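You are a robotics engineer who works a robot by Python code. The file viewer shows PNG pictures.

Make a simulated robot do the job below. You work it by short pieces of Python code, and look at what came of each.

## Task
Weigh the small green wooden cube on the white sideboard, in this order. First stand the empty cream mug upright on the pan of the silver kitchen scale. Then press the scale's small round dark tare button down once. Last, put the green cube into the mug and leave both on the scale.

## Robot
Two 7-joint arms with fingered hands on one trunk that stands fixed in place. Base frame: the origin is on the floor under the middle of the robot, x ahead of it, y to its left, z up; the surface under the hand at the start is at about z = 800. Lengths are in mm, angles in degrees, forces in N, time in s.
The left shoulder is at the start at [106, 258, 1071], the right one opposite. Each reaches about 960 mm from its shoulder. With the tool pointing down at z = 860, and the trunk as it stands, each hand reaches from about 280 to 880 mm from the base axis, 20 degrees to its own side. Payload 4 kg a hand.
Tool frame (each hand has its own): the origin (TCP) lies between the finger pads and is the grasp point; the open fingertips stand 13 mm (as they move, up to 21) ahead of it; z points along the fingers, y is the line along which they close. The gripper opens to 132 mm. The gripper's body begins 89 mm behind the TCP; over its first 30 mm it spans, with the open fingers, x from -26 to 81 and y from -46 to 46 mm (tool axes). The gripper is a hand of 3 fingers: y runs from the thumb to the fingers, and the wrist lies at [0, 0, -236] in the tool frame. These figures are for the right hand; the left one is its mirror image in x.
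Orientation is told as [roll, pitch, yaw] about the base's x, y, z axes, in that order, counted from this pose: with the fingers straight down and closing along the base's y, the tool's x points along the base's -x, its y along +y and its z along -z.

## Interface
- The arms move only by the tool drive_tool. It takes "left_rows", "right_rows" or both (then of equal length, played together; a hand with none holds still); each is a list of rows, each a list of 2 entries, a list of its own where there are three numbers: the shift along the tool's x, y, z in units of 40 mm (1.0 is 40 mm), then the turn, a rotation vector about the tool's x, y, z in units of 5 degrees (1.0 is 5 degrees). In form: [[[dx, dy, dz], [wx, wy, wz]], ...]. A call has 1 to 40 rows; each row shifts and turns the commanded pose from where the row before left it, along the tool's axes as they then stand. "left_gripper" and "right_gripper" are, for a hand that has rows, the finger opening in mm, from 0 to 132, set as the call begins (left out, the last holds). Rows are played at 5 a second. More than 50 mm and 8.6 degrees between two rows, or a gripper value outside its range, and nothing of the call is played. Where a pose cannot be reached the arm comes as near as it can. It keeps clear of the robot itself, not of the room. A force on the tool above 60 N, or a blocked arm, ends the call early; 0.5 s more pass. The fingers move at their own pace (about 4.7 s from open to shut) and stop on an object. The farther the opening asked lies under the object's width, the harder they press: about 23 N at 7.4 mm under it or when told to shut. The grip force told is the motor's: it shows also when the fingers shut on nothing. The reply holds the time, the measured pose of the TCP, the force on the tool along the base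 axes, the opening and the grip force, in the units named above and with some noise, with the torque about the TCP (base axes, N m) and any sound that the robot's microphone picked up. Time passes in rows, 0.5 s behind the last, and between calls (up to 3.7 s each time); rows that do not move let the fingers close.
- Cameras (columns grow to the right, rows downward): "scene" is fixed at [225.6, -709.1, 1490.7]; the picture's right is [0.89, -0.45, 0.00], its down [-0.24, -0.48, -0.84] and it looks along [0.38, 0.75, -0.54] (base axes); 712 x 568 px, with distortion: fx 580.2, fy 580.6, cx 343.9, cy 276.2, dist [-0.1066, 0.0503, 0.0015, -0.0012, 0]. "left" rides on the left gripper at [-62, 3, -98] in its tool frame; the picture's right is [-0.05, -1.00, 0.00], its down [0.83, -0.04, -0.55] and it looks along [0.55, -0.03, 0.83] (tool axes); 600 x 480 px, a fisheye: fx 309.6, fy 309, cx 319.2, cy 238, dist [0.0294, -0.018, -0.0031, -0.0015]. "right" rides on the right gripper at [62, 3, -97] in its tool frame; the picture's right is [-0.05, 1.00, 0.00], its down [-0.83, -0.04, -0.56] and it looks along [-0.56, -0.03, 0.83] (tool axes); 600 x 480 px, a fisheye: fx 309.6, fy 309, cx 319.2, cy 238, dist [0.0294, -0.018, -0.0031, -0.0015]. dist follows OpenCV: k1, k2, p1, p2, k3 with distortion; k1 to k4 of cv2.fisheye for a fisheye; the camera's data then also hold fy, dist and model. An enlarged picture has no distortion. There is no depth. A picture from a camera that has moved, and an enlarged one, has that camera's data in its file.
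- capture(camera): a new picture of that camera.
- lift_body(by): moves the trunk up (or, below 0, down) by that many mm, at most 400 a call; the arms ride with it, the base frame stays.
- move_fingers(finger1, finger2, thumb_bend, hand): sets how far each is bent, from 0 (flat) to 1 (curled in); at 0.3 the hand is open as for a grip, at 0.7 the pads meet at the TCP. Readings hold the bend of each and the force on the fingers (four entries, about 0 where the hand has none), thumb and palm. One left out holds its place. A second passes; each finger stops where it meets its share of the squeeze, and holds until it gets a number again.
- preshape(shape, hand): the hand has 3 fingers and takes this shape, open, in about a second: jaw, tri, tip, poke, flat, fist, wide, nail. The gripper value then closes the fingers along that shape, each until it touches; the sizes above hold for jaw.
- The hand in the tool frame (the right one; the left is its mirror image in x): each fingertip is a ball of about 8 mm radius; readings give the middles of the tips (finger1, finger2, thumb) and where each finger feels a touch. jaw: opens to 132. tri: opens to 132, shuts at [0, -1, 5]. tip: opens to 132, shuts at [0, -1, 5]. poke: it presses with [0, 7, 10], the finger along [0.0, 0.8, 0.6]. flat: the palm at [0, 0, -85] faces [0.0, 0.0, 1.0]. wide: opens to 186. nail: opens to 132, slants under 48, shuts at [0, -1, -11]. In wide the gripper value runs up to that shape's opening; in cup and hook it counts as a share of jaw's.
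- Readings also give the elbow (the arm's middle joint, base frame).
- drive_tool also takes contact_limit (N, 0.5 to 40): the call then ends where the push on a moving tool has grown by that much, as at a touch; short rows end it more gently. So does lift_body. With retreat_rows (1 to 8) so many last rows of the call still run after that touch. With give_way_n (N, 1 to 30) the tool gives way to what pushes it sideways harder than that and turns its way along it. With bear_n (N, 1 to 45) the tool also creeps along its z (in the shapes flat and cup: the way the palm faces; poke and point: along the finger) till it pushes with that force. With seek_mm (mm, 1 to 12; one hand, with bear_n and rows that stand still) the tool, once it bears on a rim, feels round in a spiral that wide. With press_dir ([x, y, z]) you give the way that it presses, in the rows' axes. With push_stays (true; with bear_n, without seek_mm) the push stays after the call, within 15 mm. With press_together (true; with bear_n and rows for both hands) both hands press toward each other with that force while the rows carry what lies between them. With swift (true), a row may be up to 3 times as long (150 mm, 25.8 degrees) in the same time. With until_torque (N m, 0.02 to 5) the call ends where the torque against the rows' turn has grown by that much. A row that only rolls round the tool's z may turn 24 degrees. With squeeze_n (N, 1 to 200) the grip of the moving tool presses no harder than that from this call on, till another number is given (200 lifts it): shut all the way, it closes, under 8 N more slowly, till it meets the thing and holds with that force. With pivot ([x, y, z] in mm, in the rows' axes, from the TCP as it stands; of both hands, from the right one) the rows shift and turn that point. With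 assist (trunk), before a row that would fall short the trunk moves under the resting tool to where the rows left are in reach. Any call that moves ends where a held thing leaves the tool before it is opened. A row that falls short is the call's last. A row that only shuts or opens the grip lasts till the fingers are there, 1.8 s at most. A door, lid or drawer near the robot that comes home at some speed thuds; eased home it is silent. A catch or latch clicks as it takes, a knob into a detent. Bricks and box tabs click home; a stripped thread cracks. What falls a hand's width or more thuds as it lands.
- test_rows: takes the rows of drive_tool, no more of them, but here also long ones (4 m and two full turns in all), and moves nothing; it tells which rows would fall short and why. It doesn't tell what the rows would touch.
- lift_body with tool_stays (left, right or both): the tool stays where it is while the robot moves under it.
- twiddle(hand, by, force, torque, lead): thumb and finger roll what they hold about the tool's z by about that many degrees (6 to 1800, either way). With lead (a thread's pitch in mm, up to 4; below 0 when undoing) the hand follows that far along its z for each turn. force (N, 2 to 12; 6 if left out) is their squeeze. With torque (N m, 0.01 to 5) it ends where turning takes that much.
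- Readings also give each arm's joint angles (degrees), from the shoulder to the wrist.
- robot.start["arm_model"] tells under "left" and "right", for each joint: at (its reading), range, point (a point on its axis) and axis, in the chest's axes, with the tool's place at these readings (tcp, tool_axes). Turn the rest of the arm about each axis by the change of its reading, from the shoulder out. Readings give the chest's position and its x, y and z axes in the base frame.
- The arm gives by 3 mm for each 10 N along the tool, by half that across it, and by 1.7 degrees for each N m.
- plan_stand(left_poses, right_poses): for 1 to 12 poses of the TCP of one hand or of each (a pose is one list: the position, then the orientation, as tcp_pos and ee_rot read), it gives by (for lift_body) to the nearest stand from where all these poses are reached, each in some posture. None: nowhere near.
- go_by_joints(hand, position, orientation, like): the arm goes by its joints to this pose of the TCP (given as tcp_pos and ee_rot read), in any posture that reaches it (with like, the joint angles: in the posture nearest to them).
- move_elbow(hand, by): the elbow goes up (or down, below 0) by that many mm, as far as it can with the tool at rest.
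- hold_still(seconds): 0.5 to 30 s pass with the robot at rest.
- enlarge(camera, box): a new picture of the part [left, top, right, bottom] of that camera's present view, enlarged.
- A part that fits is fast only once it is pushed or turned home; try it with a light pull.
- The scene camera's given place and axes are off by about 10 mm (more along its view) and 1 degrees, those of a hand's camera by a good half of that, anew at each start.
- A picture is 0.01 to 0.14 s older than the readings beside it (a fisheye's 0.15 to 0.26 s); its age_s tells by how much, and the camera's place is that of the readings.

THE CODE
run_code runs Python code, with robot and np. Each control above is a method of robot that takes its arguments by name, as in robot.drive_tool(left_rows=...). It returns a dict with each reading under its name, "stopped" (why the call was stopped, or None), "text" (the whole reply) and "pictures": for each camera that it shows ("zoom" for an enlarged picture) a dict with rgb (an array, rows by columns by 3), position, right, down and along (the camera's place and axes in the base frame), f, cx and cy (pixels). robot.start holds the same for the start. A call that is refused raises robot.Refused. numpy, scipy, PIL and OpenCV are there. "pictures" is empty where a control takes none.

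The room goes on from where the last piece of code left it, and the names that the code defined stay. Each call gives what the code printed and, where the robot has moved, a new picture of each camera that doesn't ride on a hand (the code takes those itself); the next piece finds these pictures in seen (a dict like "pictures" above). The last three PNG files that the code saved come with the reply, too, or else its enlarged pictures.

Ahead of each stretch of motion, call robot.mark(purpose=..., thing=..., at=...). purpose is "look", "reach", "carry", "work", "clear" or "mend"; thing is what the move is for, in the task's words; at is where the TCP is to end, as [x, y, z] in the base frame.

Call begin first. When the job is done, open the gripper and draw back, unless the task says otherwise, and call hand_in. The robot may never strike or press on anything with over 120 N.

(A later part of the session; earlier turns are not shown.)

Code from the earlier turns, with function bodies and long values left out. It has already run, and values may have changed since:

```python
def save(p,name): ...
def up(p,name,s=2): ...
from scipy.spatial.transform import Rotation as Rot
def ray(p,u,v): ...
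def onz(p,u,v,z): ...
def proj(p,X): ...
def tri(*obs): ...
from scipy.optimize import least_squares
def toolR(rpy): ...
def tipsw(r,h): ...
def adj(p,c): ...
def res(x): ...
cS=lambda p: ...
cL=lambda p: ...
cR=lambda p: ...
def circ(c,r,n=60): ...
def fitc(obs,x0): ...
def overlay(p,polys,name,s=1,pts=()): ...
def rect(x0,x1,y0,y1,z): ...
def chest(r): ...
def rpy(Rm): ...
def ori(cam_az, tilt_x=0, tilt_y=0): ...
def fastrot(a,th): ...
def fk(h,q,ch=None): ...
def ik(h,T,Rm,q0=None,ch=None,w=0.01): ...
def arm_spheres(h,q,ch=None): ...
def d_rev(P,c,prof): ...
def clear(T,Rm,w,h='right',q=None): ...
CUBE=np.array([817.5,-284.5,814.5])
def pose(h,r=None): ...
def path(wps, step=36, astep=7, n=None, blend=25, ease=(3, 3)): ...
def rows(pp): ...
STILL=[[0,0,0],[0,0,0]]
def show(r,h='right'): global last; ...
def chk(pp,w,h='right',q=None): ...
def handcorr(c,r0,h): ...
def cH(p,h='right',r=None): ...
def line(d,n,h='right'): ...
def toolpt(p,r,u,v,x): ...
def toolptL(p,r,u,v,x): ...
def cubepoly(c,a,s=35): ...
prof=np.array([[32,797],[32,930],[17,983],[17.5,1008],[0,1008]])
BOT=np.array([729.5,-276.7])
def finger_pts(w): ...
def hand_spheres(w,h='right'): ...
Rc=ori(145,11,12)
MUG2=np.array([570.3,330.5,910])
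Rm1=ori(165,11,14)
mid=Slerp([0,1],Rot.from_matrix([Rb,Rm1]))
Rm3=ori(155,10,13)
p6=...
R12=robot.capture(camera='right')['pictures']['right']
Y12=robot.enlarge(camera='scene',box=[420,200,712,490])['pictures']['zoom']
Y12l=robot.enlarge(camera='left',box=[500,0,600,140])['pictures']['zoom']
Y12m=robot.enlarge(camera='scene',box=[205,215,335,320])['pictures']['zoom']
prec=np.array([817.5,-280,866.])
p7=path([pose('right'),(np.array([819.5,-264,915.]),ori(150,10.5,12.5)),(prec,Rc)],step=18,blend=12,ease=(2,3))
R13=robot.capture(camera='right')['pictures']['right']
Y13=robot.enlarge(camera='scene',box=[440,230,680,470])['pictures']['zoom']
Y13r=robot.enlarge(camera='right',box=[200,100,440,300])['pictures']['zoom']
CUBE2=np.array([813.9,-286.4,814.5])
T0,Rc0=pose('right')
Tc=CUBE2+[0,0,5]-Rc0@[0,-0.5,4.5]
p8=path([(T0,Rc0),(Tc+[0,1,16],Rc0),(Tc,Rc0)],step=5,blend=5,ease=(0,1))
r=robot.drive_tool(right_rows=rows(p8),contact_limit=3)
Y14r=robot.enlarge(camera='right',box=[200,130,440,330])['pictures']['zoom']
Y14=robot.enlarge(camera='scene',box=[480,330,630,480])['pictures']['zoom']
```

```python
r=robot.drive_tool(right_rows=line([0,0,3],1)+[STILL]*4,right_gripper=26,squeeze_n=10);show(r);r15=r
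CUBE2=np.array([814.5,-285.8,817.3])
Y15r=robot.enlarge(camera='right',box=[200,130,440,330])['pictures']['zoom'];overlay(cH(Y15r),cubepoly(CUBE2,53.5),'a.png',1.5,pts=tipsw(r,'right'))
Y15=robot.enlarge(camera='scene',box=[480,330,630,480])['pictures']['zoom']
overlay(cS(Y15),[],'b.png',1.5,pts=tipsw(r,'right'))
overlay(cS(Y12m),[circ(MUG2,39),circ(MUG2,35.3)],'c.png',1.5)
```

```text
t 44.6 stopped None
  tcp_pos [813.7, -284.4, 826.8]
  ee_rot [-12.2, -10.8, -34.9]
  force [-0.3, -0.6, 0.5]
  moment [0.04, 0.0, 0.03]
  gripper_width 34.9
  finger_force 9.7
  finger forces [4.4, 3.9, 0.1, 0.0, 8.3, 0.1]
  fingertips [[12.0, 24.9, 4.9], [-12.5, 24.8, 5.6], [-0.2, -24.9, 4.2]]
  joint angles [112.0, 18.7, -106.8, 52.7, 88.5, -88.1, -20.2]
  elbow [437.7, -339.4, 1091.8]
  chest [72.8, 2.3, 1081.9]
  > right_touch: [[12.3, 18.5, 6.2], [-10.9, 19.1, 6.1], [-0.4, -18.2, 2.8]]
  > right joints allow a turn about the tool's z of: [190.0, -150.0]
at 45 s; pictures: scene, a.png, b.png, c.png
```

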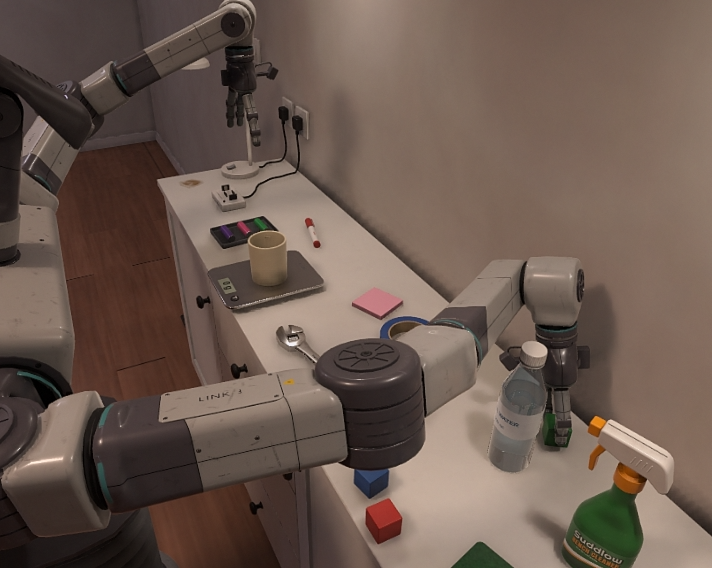

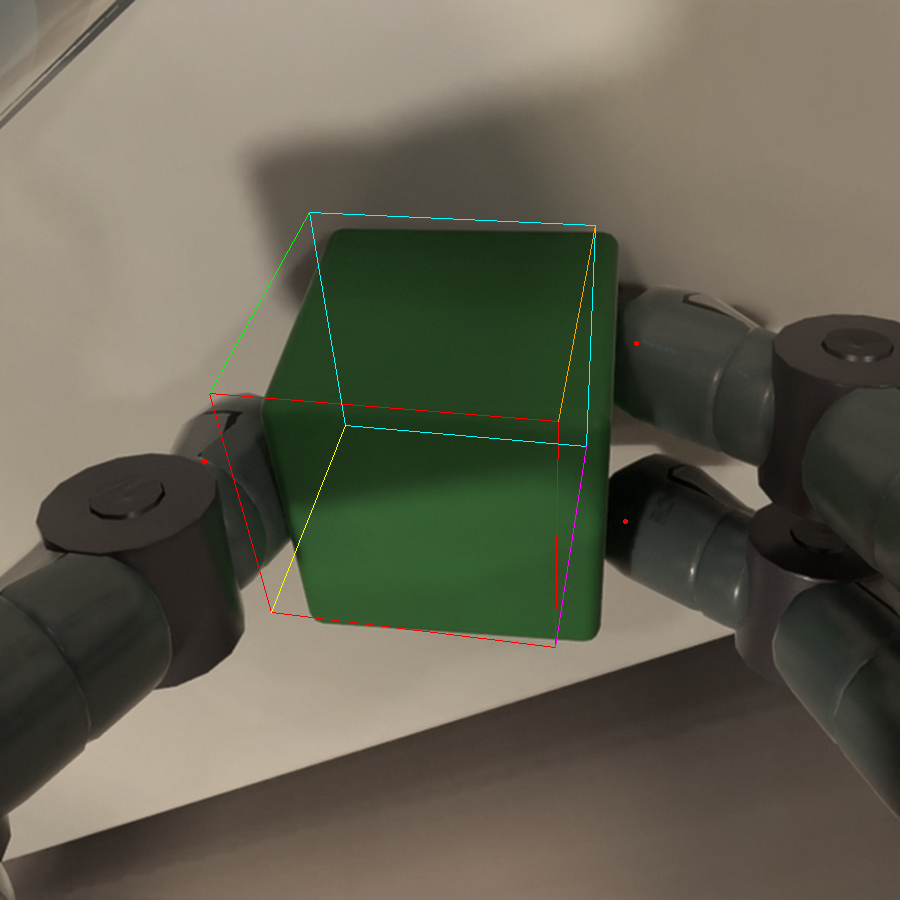

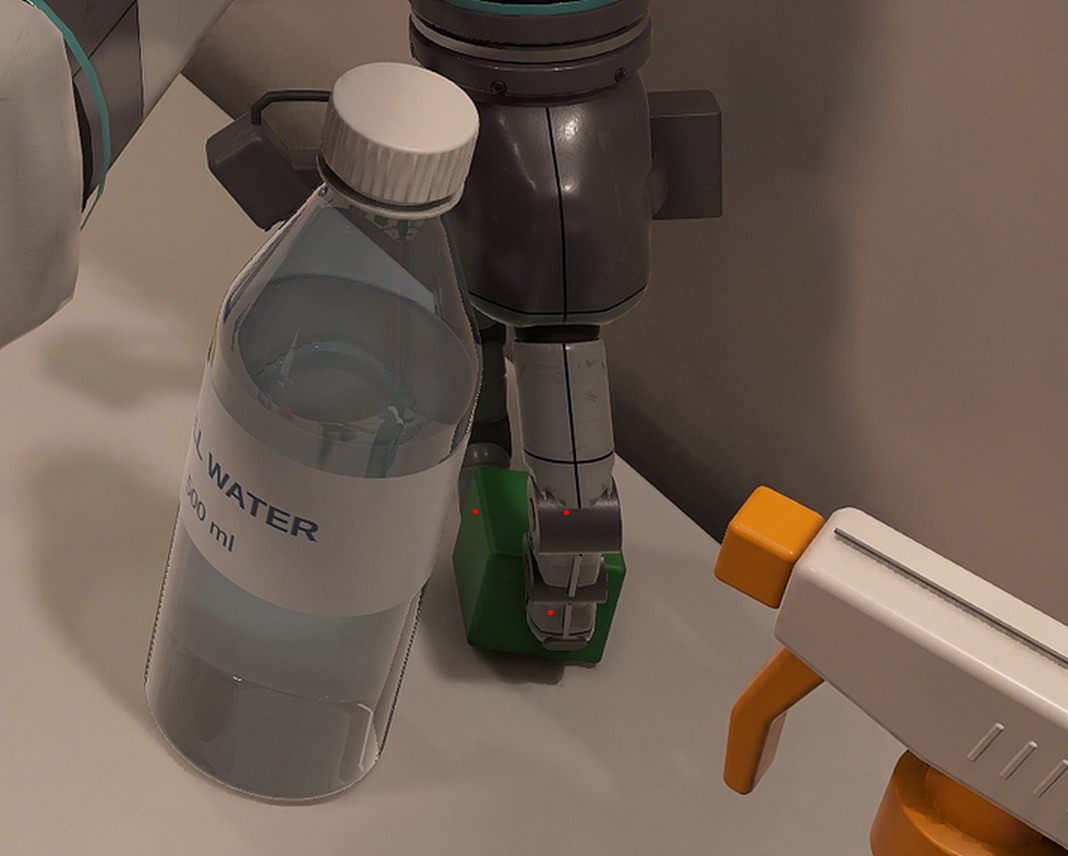

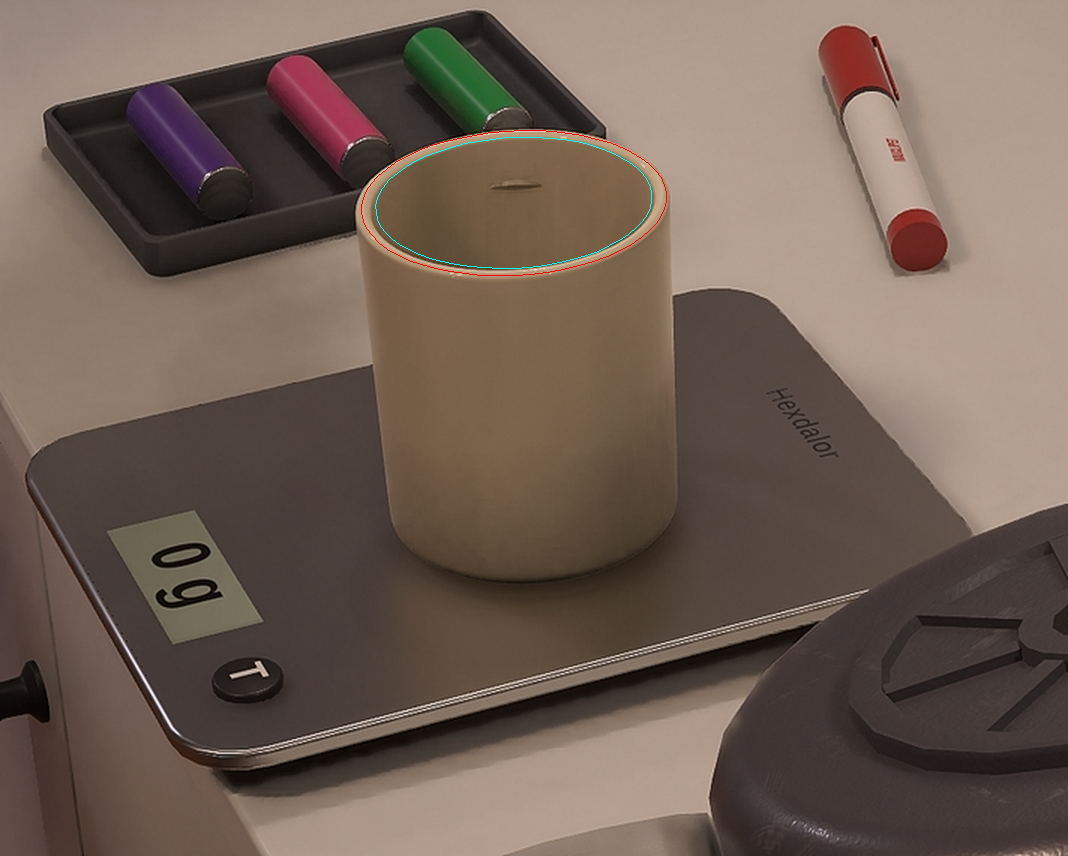

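```python
from scipy.optimize import minimize
T0,Rc0=pose('right')
cor=np.array([[1,-1,1],[1,1,1],[1,-1,-1],[1,1,-1],[-1,-1,-1],[-1,1,-1]])*17.5
uv=np.array([(333,228),(620,233),(261,402),(611,413),(311,622),(601,642)])/1.5
pc=cH(Y15r,r=r15);pc['position']=pc['position']+Rc0@[0,-2.7,0]
s=least_squares(lambda x:(proj(pc,T0+(x[:3]+Rot.from_rotvec(np.radians(x[3:])).apply(cor))@Rc0.T)-uv).ravel(),[0,0,8,0,0,0]);print(s.x,s.fun)
print('if level',Rc0.T@(np.array([814.5,-285.5,817.3])-T0),np.degrees(Rot.from_matrix(Rc0.T@ori(143.5)).as_rotvec()))
cT=np.array([0.5,0.5,s.x[2]*0+9.5]);cRot=Rot.from_rotvec(np.radians(s.x[3:])).as_matrix()
cub=np.array([[x,y,z] for x in(-17,17) for y in(-17,17) for z in(-17,0,17)])@cRot.T+cT
MUG2=np.array([570,331,912.])
def dm(P):
    r_=np.linalg.norm(P[:,:2]-MUG2[:2],axis=1);return np.hypot(r_-37.7,np.maximum(P[:,2]-(MUG2[2]-2.2),0))-2.3
S,lab=hand_spheres(42)
qs=np.array([116,-18.5,-93,71,87.7,-68,-56.])
for az,tx,ty in((240,18,0),(260,17,6),(280,14,11),(290,12,13),(300,9,16),(330,0,18)):
    Rm=ori(az,tx,ty)
    con=lambda T:np.r_[dm(T+S[:,:3]@Rm.T)-S[:,3]-2,35.4-3-np.linalg.norm((T+cub@Rm.T)[:,:2]-MUG2[:2],axis=1)]
    o=minimize(lambda T:T[2],MUG2+[0,0,30],constraints={'type':'ineq','fun':con},method='SLSQP')
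    q,e=ik('right',o.x,Rm,qs-[0,0,0,0,0,0,az-240])
    cz=(o.x+cub@Rm.T)[:,2]
    print(az,tx,ty,o.x,'cube centre',o.x+Rm@cT,'low',cz.min().round(),'tilt',np.degrees(np.arccos(-(Rm@cRot)[2,2])).round(),q,round(e,1))
```

```text
[-1.5  2.7 11.  -8.4  9.1  0. ] [ 1.2 -0.4 -1.4 -1.5  0.4 -0.7  0.1  0.4  1.1  1.4 -1.5  0.8]
if level [0.5 1.6 9.5] [-12.   10.9   0.4]
240 18 0 [573.8 334.2 925.7] cube centre [574.6 336.5 916.5] low 895.0 tilt 12.0 [117.  -23.  -89.5  60.8  92.1 -74.2 -65.1] 4.4
260 17 6 [575.2 332.7 923.8] cube centre [576.1 334.9 914.6] low 895.0 tilt 8.0 [116.7 -23.  -89.5  60.6  92.  -74.3 -84.4] 3.8
280 14 11 [578.7 329.6 923.8] cube centre [579.7 331.6 914.6] low 895.0 tilt 5.0 [ 116.7  -23.   -89.4   59.7   92.5  -74.7 -104.9] 3.2
290 12 13 [578.1 331.3 924.8] cube centre [579.1 333.2 915.5] low 896.0 tilt 5.0 [ 116.7  -23.   -89.3   59.7   92.8  -74.5 -114.9] 4.4
300 9 16 [576.2 333.1 926.3] cube centre [577.5 335.  917.1] low 898.0 tilt 7.0 [ 117.   -23.   -89.6   60.7   91.7  -74.2 -123.8] 3.8
330 0 18 [570.8 337.1 927.5] cube centre [572.5 339.  918.3] low 896.0 tilt 13.0 [ 117.2  -23.   -89.5   61.3   92.1  -74.  -154.5] 5.6
at 45 s; pictures: none, as the robot has not moved
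```

```python
Rd=ori(262,19.5,8)
S,lab=hand_spheres(40)
con=lambda T:np.r_[dm(T+S[:,:3]@Rd.T)-S[:,3]-1.5,35.4-5-np.linalg.norm((T+cub@Rd.T)[:,:2]-MUG2[:2],axis=1)]
Td=minimize(lambda T:T[2],MUG2+[0,0,30],constraints={'type':'ineq','fun':con},method='SLSQP').x;print(Td)
p9=path([(T0,Rc0),(np.array([817,-279,868.]),Rc0),(np.array([819,-260,922.]),ori(150,10.5,12.5)),(np.array([810,-190,958.]),ori(163,11,13)),(Td+[18,-45,52],ori(256,19,8)),(Td+[0,0,36],Rd)],step=33,blend=16,ease=(5,4));chk(p9,35)
t=robot.test_rows(right_rows=rows(p9)+rows([(Td+[0,0,36],Rd),(Td,Rd)]))['text'];print(t)
print('rim gap',min(dm(T+cub@Rm.T).min() for T,Rm in p9))
if t.startswith('every'):
    robot.mark(purpose='carry',thing='green cube',at=[float(a) for a in Td])
    r=robot.drive_tool(right_rows=rows(p9));show(r);r16=r
    R16=robot.capture(camera='right')['pictures']['right']
    overlay(cH(R16),[circ(MUG2,40),circ(MUG2,35.4)],'a.png',2,pts=tipsw(r,'right'))
    Y16=robot.enlarge(camera='left',box=[420,100,600,280])['pictures']['zoom'];overlay(cH(Y16,'left'),[circ(MUG2,40),circ(MUG2,35.4)],'b.png',2,pts=tipsw(r,'right'))
```

```text
[574.8 327.7 924.6]
28 rows {'bottle': (10, 'palm', [814.0, -284.0, 827.0]), 'wall': (18, 'knuckle1', [816.0, -280.0, 857.0]), 'spray': (98, 'arm', [814.0, -284.0, 827.0]), 'table': (10, 'finger', [814.0, -284.0, 827.0])} [119.5 -21.  -87.2  63.2  92.1 -74.8 -84.8]
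every row is in reach
right fingertips at the last pose, as now bent (base frame): [[551.0, 323.0, 913.0], [554.0, 346.0, 921.0], [601.0, 324.0, 926.0]]
rim gap 21.981619228713473
t 51.5 stopped None
  tcp_pos [573.3, 328.1, 960.5]
  ee_rot [-8.3, -20.0, 82.0]
  force [0.8, -0.9, -0.4]
  moment [-0.02, 0.02, 0.01]
  gripper_width 35.0
  finger_force 10.1
  finger forces [4.3, 3.9, 0.1, 0.0, 8.2, 0.0]
  fingertips [[12.0, 24.9, 4.9], [-11.5, 24.7, 5.7], [-0.2, -24.9, 4.2]]
  joint angles [118.7, -19.8, -85.7, 66.4, 89.5, -75.5, -82.6]
  elbow [407.1, -116.3, 1136.3]
  chest [73.2, 4.2, 1081.5]
  > right_touch: [[11.6, 18.6, 5.9], [-10.7, 19.1, 6.3], [-0.1, -18.2, 2.1]]
  > right joints allow a turn about the tool's z of: [250.0, -80.0]
at 52 s; pictures: scene, a.png, b.png
```

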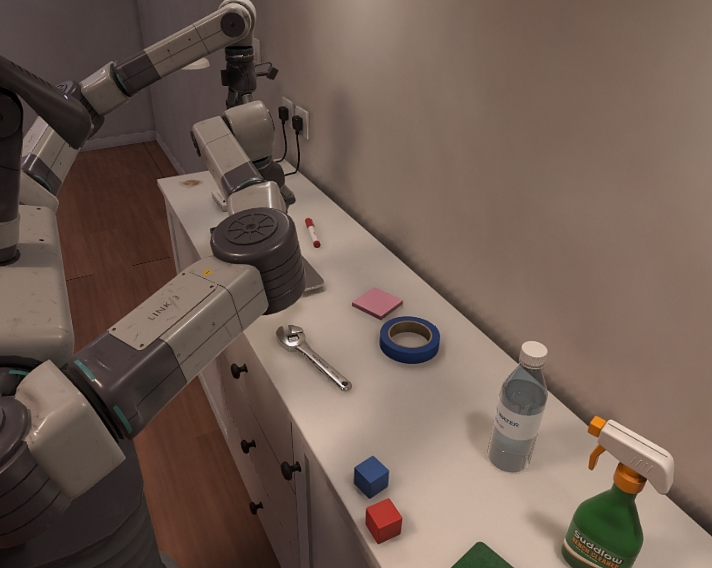

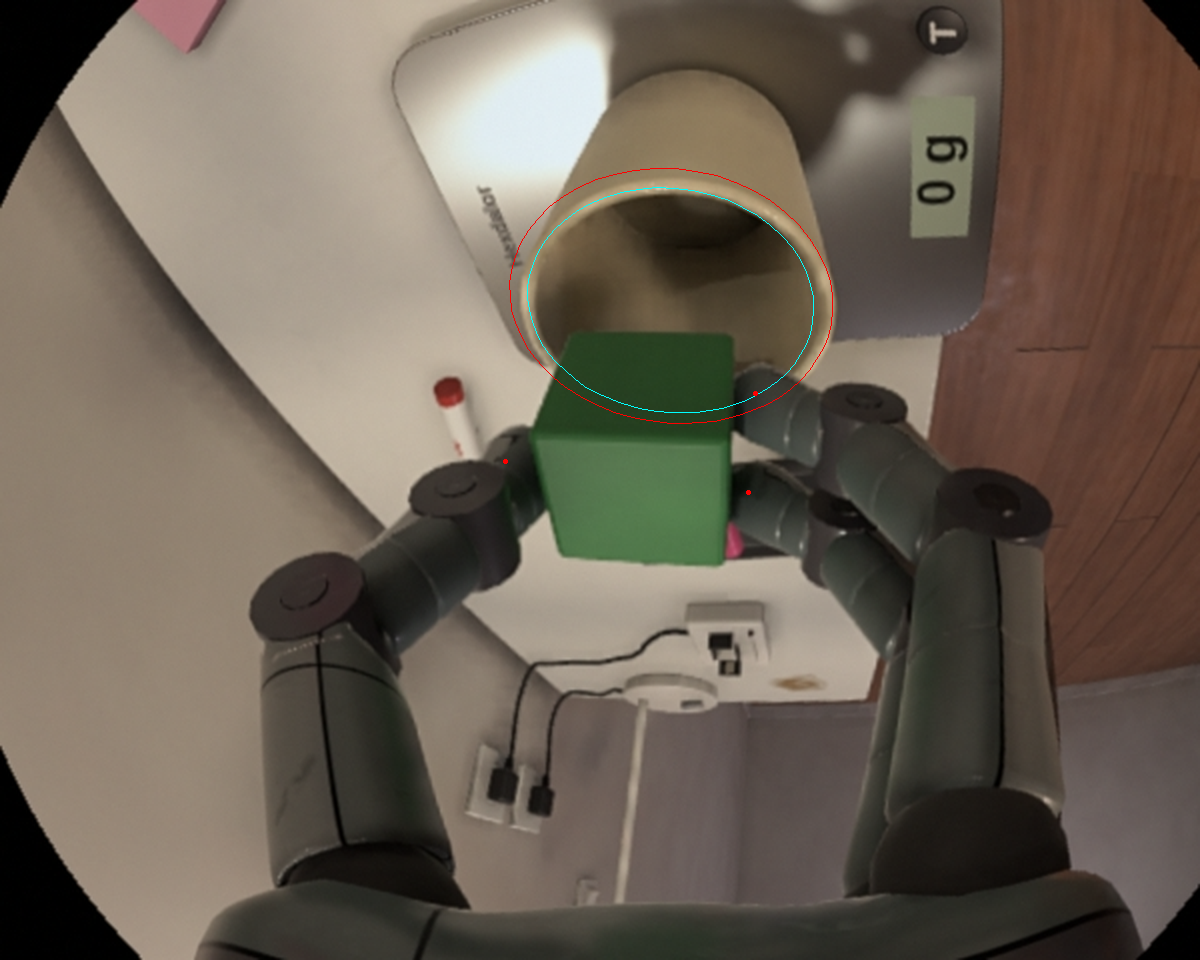

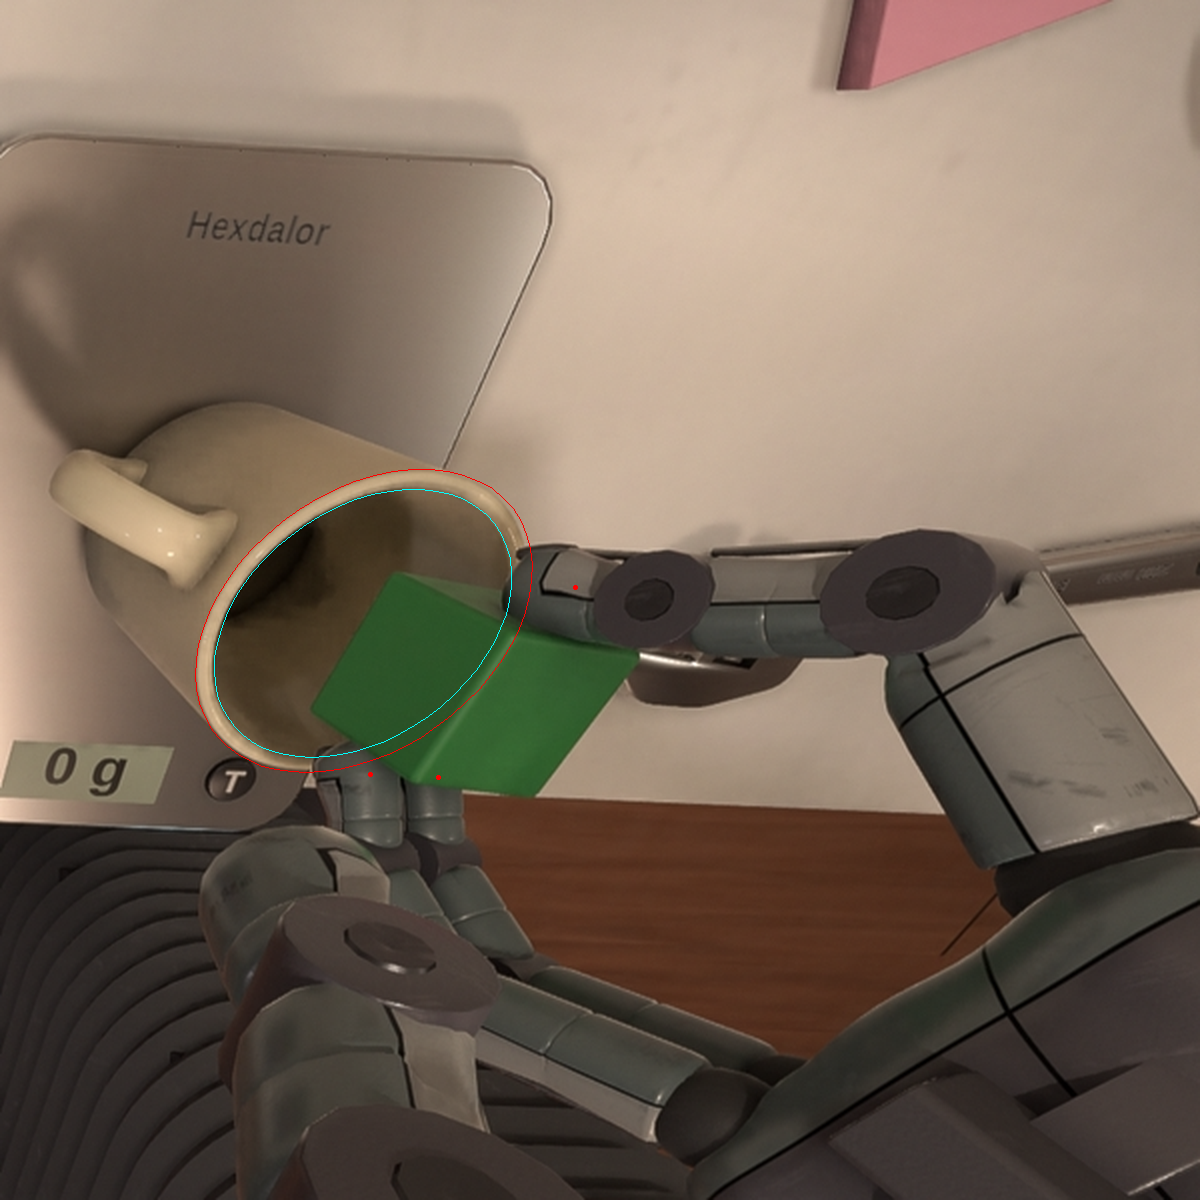

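```python
T0,Rd0=pose('right');Td=np.array([574,328.5,923.5])
r=robot.drive_tool(right_rows=line(Td+[0,0,7]-T0,6)+line([0,0,-7],3),contact_limit=2);show(r);r17=r
R17=robot.capture(camera='right')['pictures']['right']
up(R17,'a.png')
Y17=robot.enlarge(camera='left',box=[420,100,580,260])['pictures']['zoom'];up(Y17,'b.png')
```

```text
t 53.7 stopped None
  tcp_pos [575.6, 329.3, 925.2]
  ee_rot [-8.3, -20.0, 82.0]
  force [0.3, 0.1, -1.2]
  moment [0.03, 0.01, 0.01]
  gripper_width 34.3
  finger_force 10.1
  finger forces [3.9, 4.2, 0.1, 0.0, 8.1, 0.0]
  fingertips [[11.9, 23.9, 5.6], [-11.5, 24.7, 5.7], [-0.3, -25.2, 3.7]]
  joint angles [115.5, -19.4, -88.1, 67.7, 87.0, -73.1, -81.7]
  elbow [412.6, -116.4, 1114.8]
  chest [73.3, 4.1, 1081.5]
  > right_touch: [[11.5, 17.9, 5.9], [-10.9, 18.2, 5.7], [-0.3, -19.0, 2.8]]
  > right joints allow a turn about the tool's z of: [250.0, -80.0]
at 54 s; pictures: scene, a.png, b.png
```

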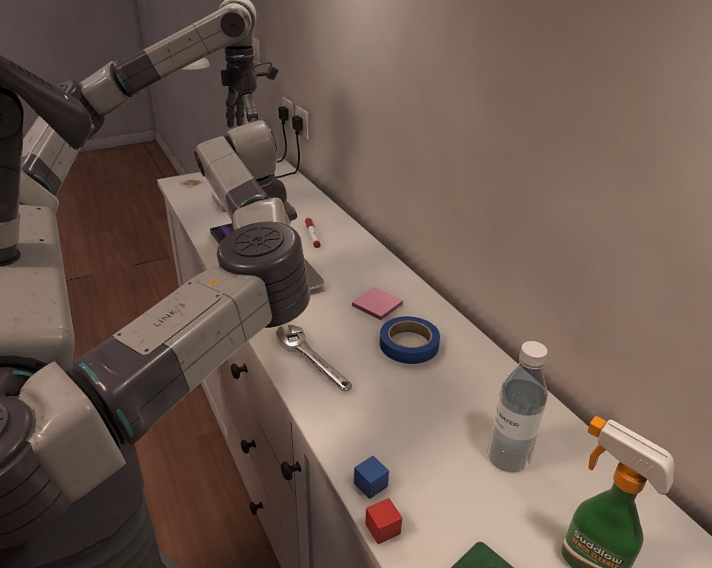

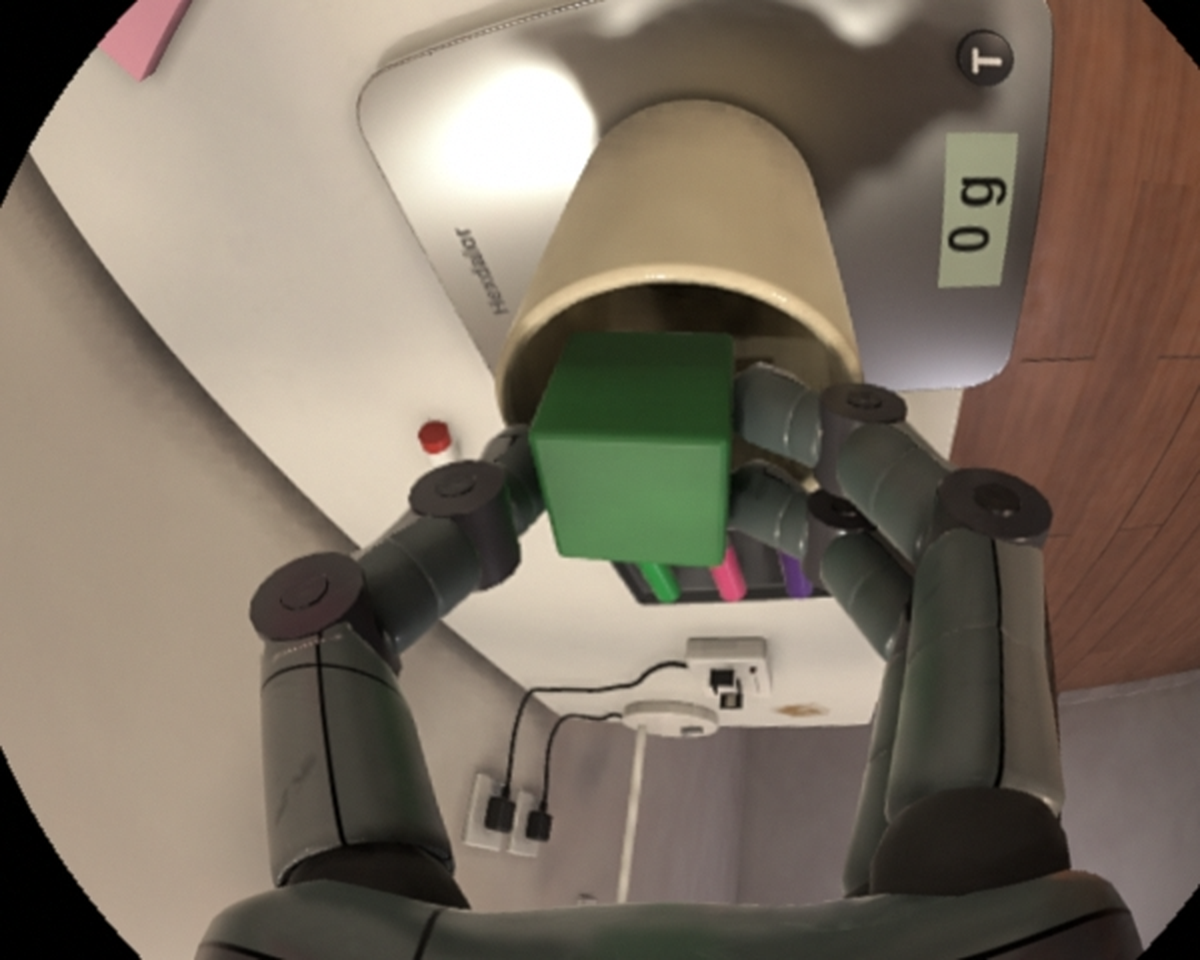

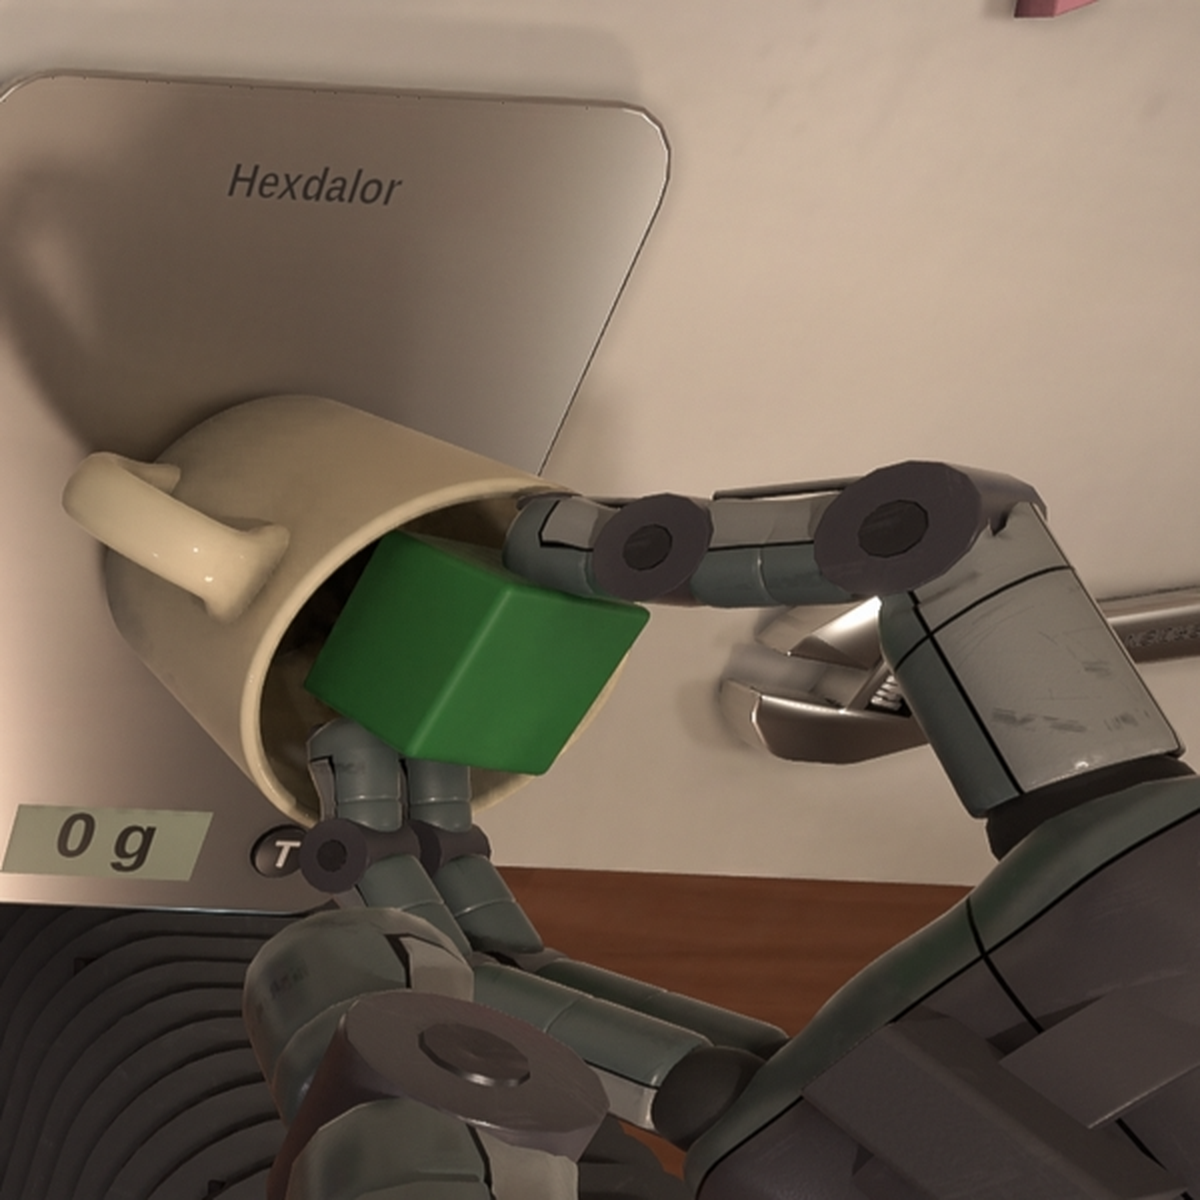

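```python
robot.mark(purpose='clear',thing='green cube',at=[574,329,923])
r=robot.drive_tool(right_rows=line([-1.5,0,-2],1)+[STILL]*2,right_gripper=41);show(r);r18=r
R18=robot.capture(camera='right')['pictures']['right']
up(R18,'a.png')
Y18=robot.enlarge(camera='left',box=[420,100,580,260])['pictures']['zoom'];save(Y18,'b.png')
```

```text
t 54.8 stopped None
  tcp_pos [575.7, 327.7, 923.0]
  ee_rot [-8.3, -20.0, 81.9]
  force [1.1, 0.6, 1.6]
  moment [-0.01, 0.07, 0.0]
  gripper_width 40.3
  finger_force 0.1
  finger forces [2.2, 0.0, 0.0, 0.0, 0.3, 0.0]
  fingertips [[11.8, 25.7, 3.8], [-12.0, 26.8, 5.4], [-0.4, -27.4, 4.1]]
  joint angles [115.4, -19.3, -88.2, 67.8, 86.9, -73.0, -81.7]
  elbow [412.6, -116.4, 1114.8]
  chest [73.1, 4.0, 1081.5]
  > right_touch: [[15.9, 40.6, -0.4], -, -]
  > right joints allow a turn about the tool's z of: [250.0, -90.0]
at 55 s; pictures: scene, a.png, b.png
```

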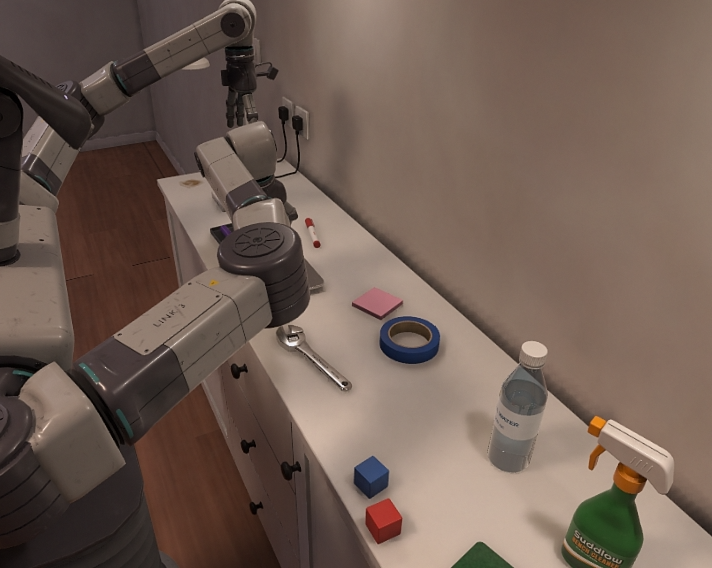

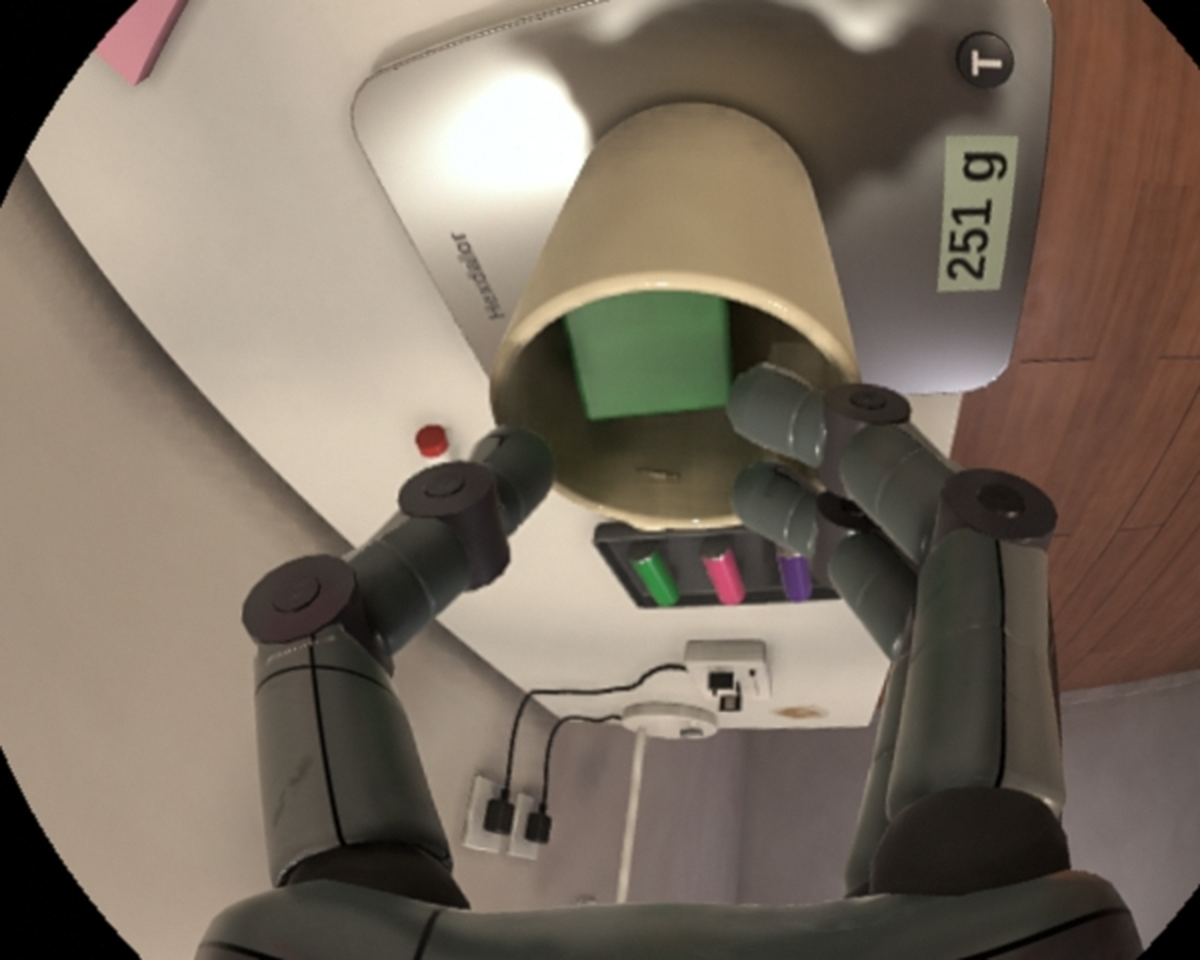

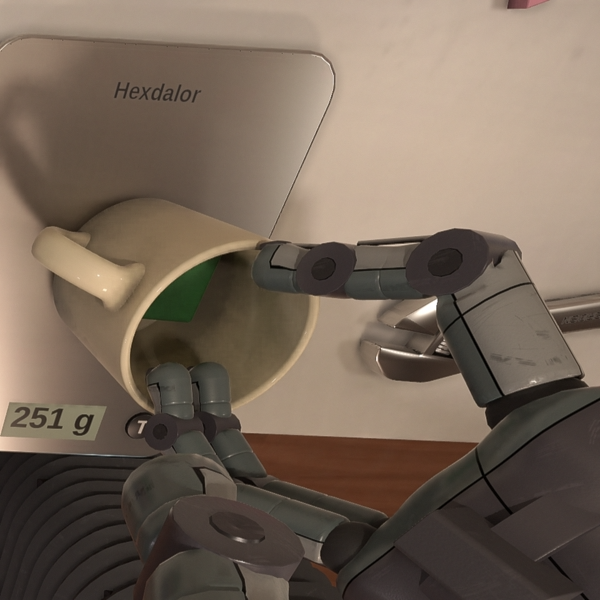

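```python
T0,Rd0=pose('right');Te=np.array([575,130,1040.])
robot.mark(purpose='clear',thing='cream mug',at=[float(a) for a in Te])
r=robot.drive_tool(right_rows=rows(path([(T0,Rd0),(T0+[0,-2,40],Rd0)],step=24,ease=(2,0))));show(r)
R19=robot.capture(camera='right')['pictures']['right']
p10=path([pose('right'),(Te,ori(235,12,2))],step=32,ease=(2,3))
r=robot.drive_tool(right_rows=rows(p10),right_gripper=110);show(r)
Y19=robot.enlarge(camera='left',box=[400,80,580,260])['pictures']['zoom']
R20=robot.capture(camera='right')['pictures']['right']
up(R19,'a.png');up(Y19,'b.png');up(R20,'c.png')
```

```text
t 55.8 stopped None
  tcp_pos [574.6, 326.8, 963.2]
  ee_rot [-8.3, -20.0, 81.9]
  force [1.1, 0.1, -0.5]
  moment [-0.03, -0.01, -0.01]
  gripper_width 41.7
  finger_force 0.0
  finger forces [0.0, 0.0, 0.0, 0.0, 0.0, 0.0]
  fingertips [[12.3, 28.9, 6.0], [-11.8, 27.4, 4.1], [0.1, -29.1, 4.5]]
  joint angles [119.0, -19.6, -85.5, 66.4, 89.7, -75.7, -82.8]
  elbow [408.4, -115.5, 1137.5]
  chest [72.9, 4.1, 1081.7]
  > right joints allow a turn about the tool's z of: [250.0, -80.0]
t 58.7 stopped None
  tcp_pos [575.7, 130.6, 1039.8]
  ee_rot [-2.4, -11.6, 55.0]
  force [0.1, -0.3, 0.0]
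  moment [0.0, -0.02, -0.02]
  gripper_width 109.1
  finger_force 0.0
  finger forces [0.0, 0.0, 0.0, 0.1, 0.1, 0.0]
  fingertips [[11.1, 62.0, 6.0], [-12.8, 62.5, 4.4], [0.2, -64.3, 3.6]]
  joint angles [125.9, 6.2, -80.6, 90.8, 100.9, -91.9, -57.7]
  elbow [424.3, -263.1, 1184.3]
  chest [74.5, 2.6, 1081.1]
  > right joints allow a turn about the tool's z of: [260.0, -110.0]
at 59 s; pictures: scene, a.png, b.png, c.png
```

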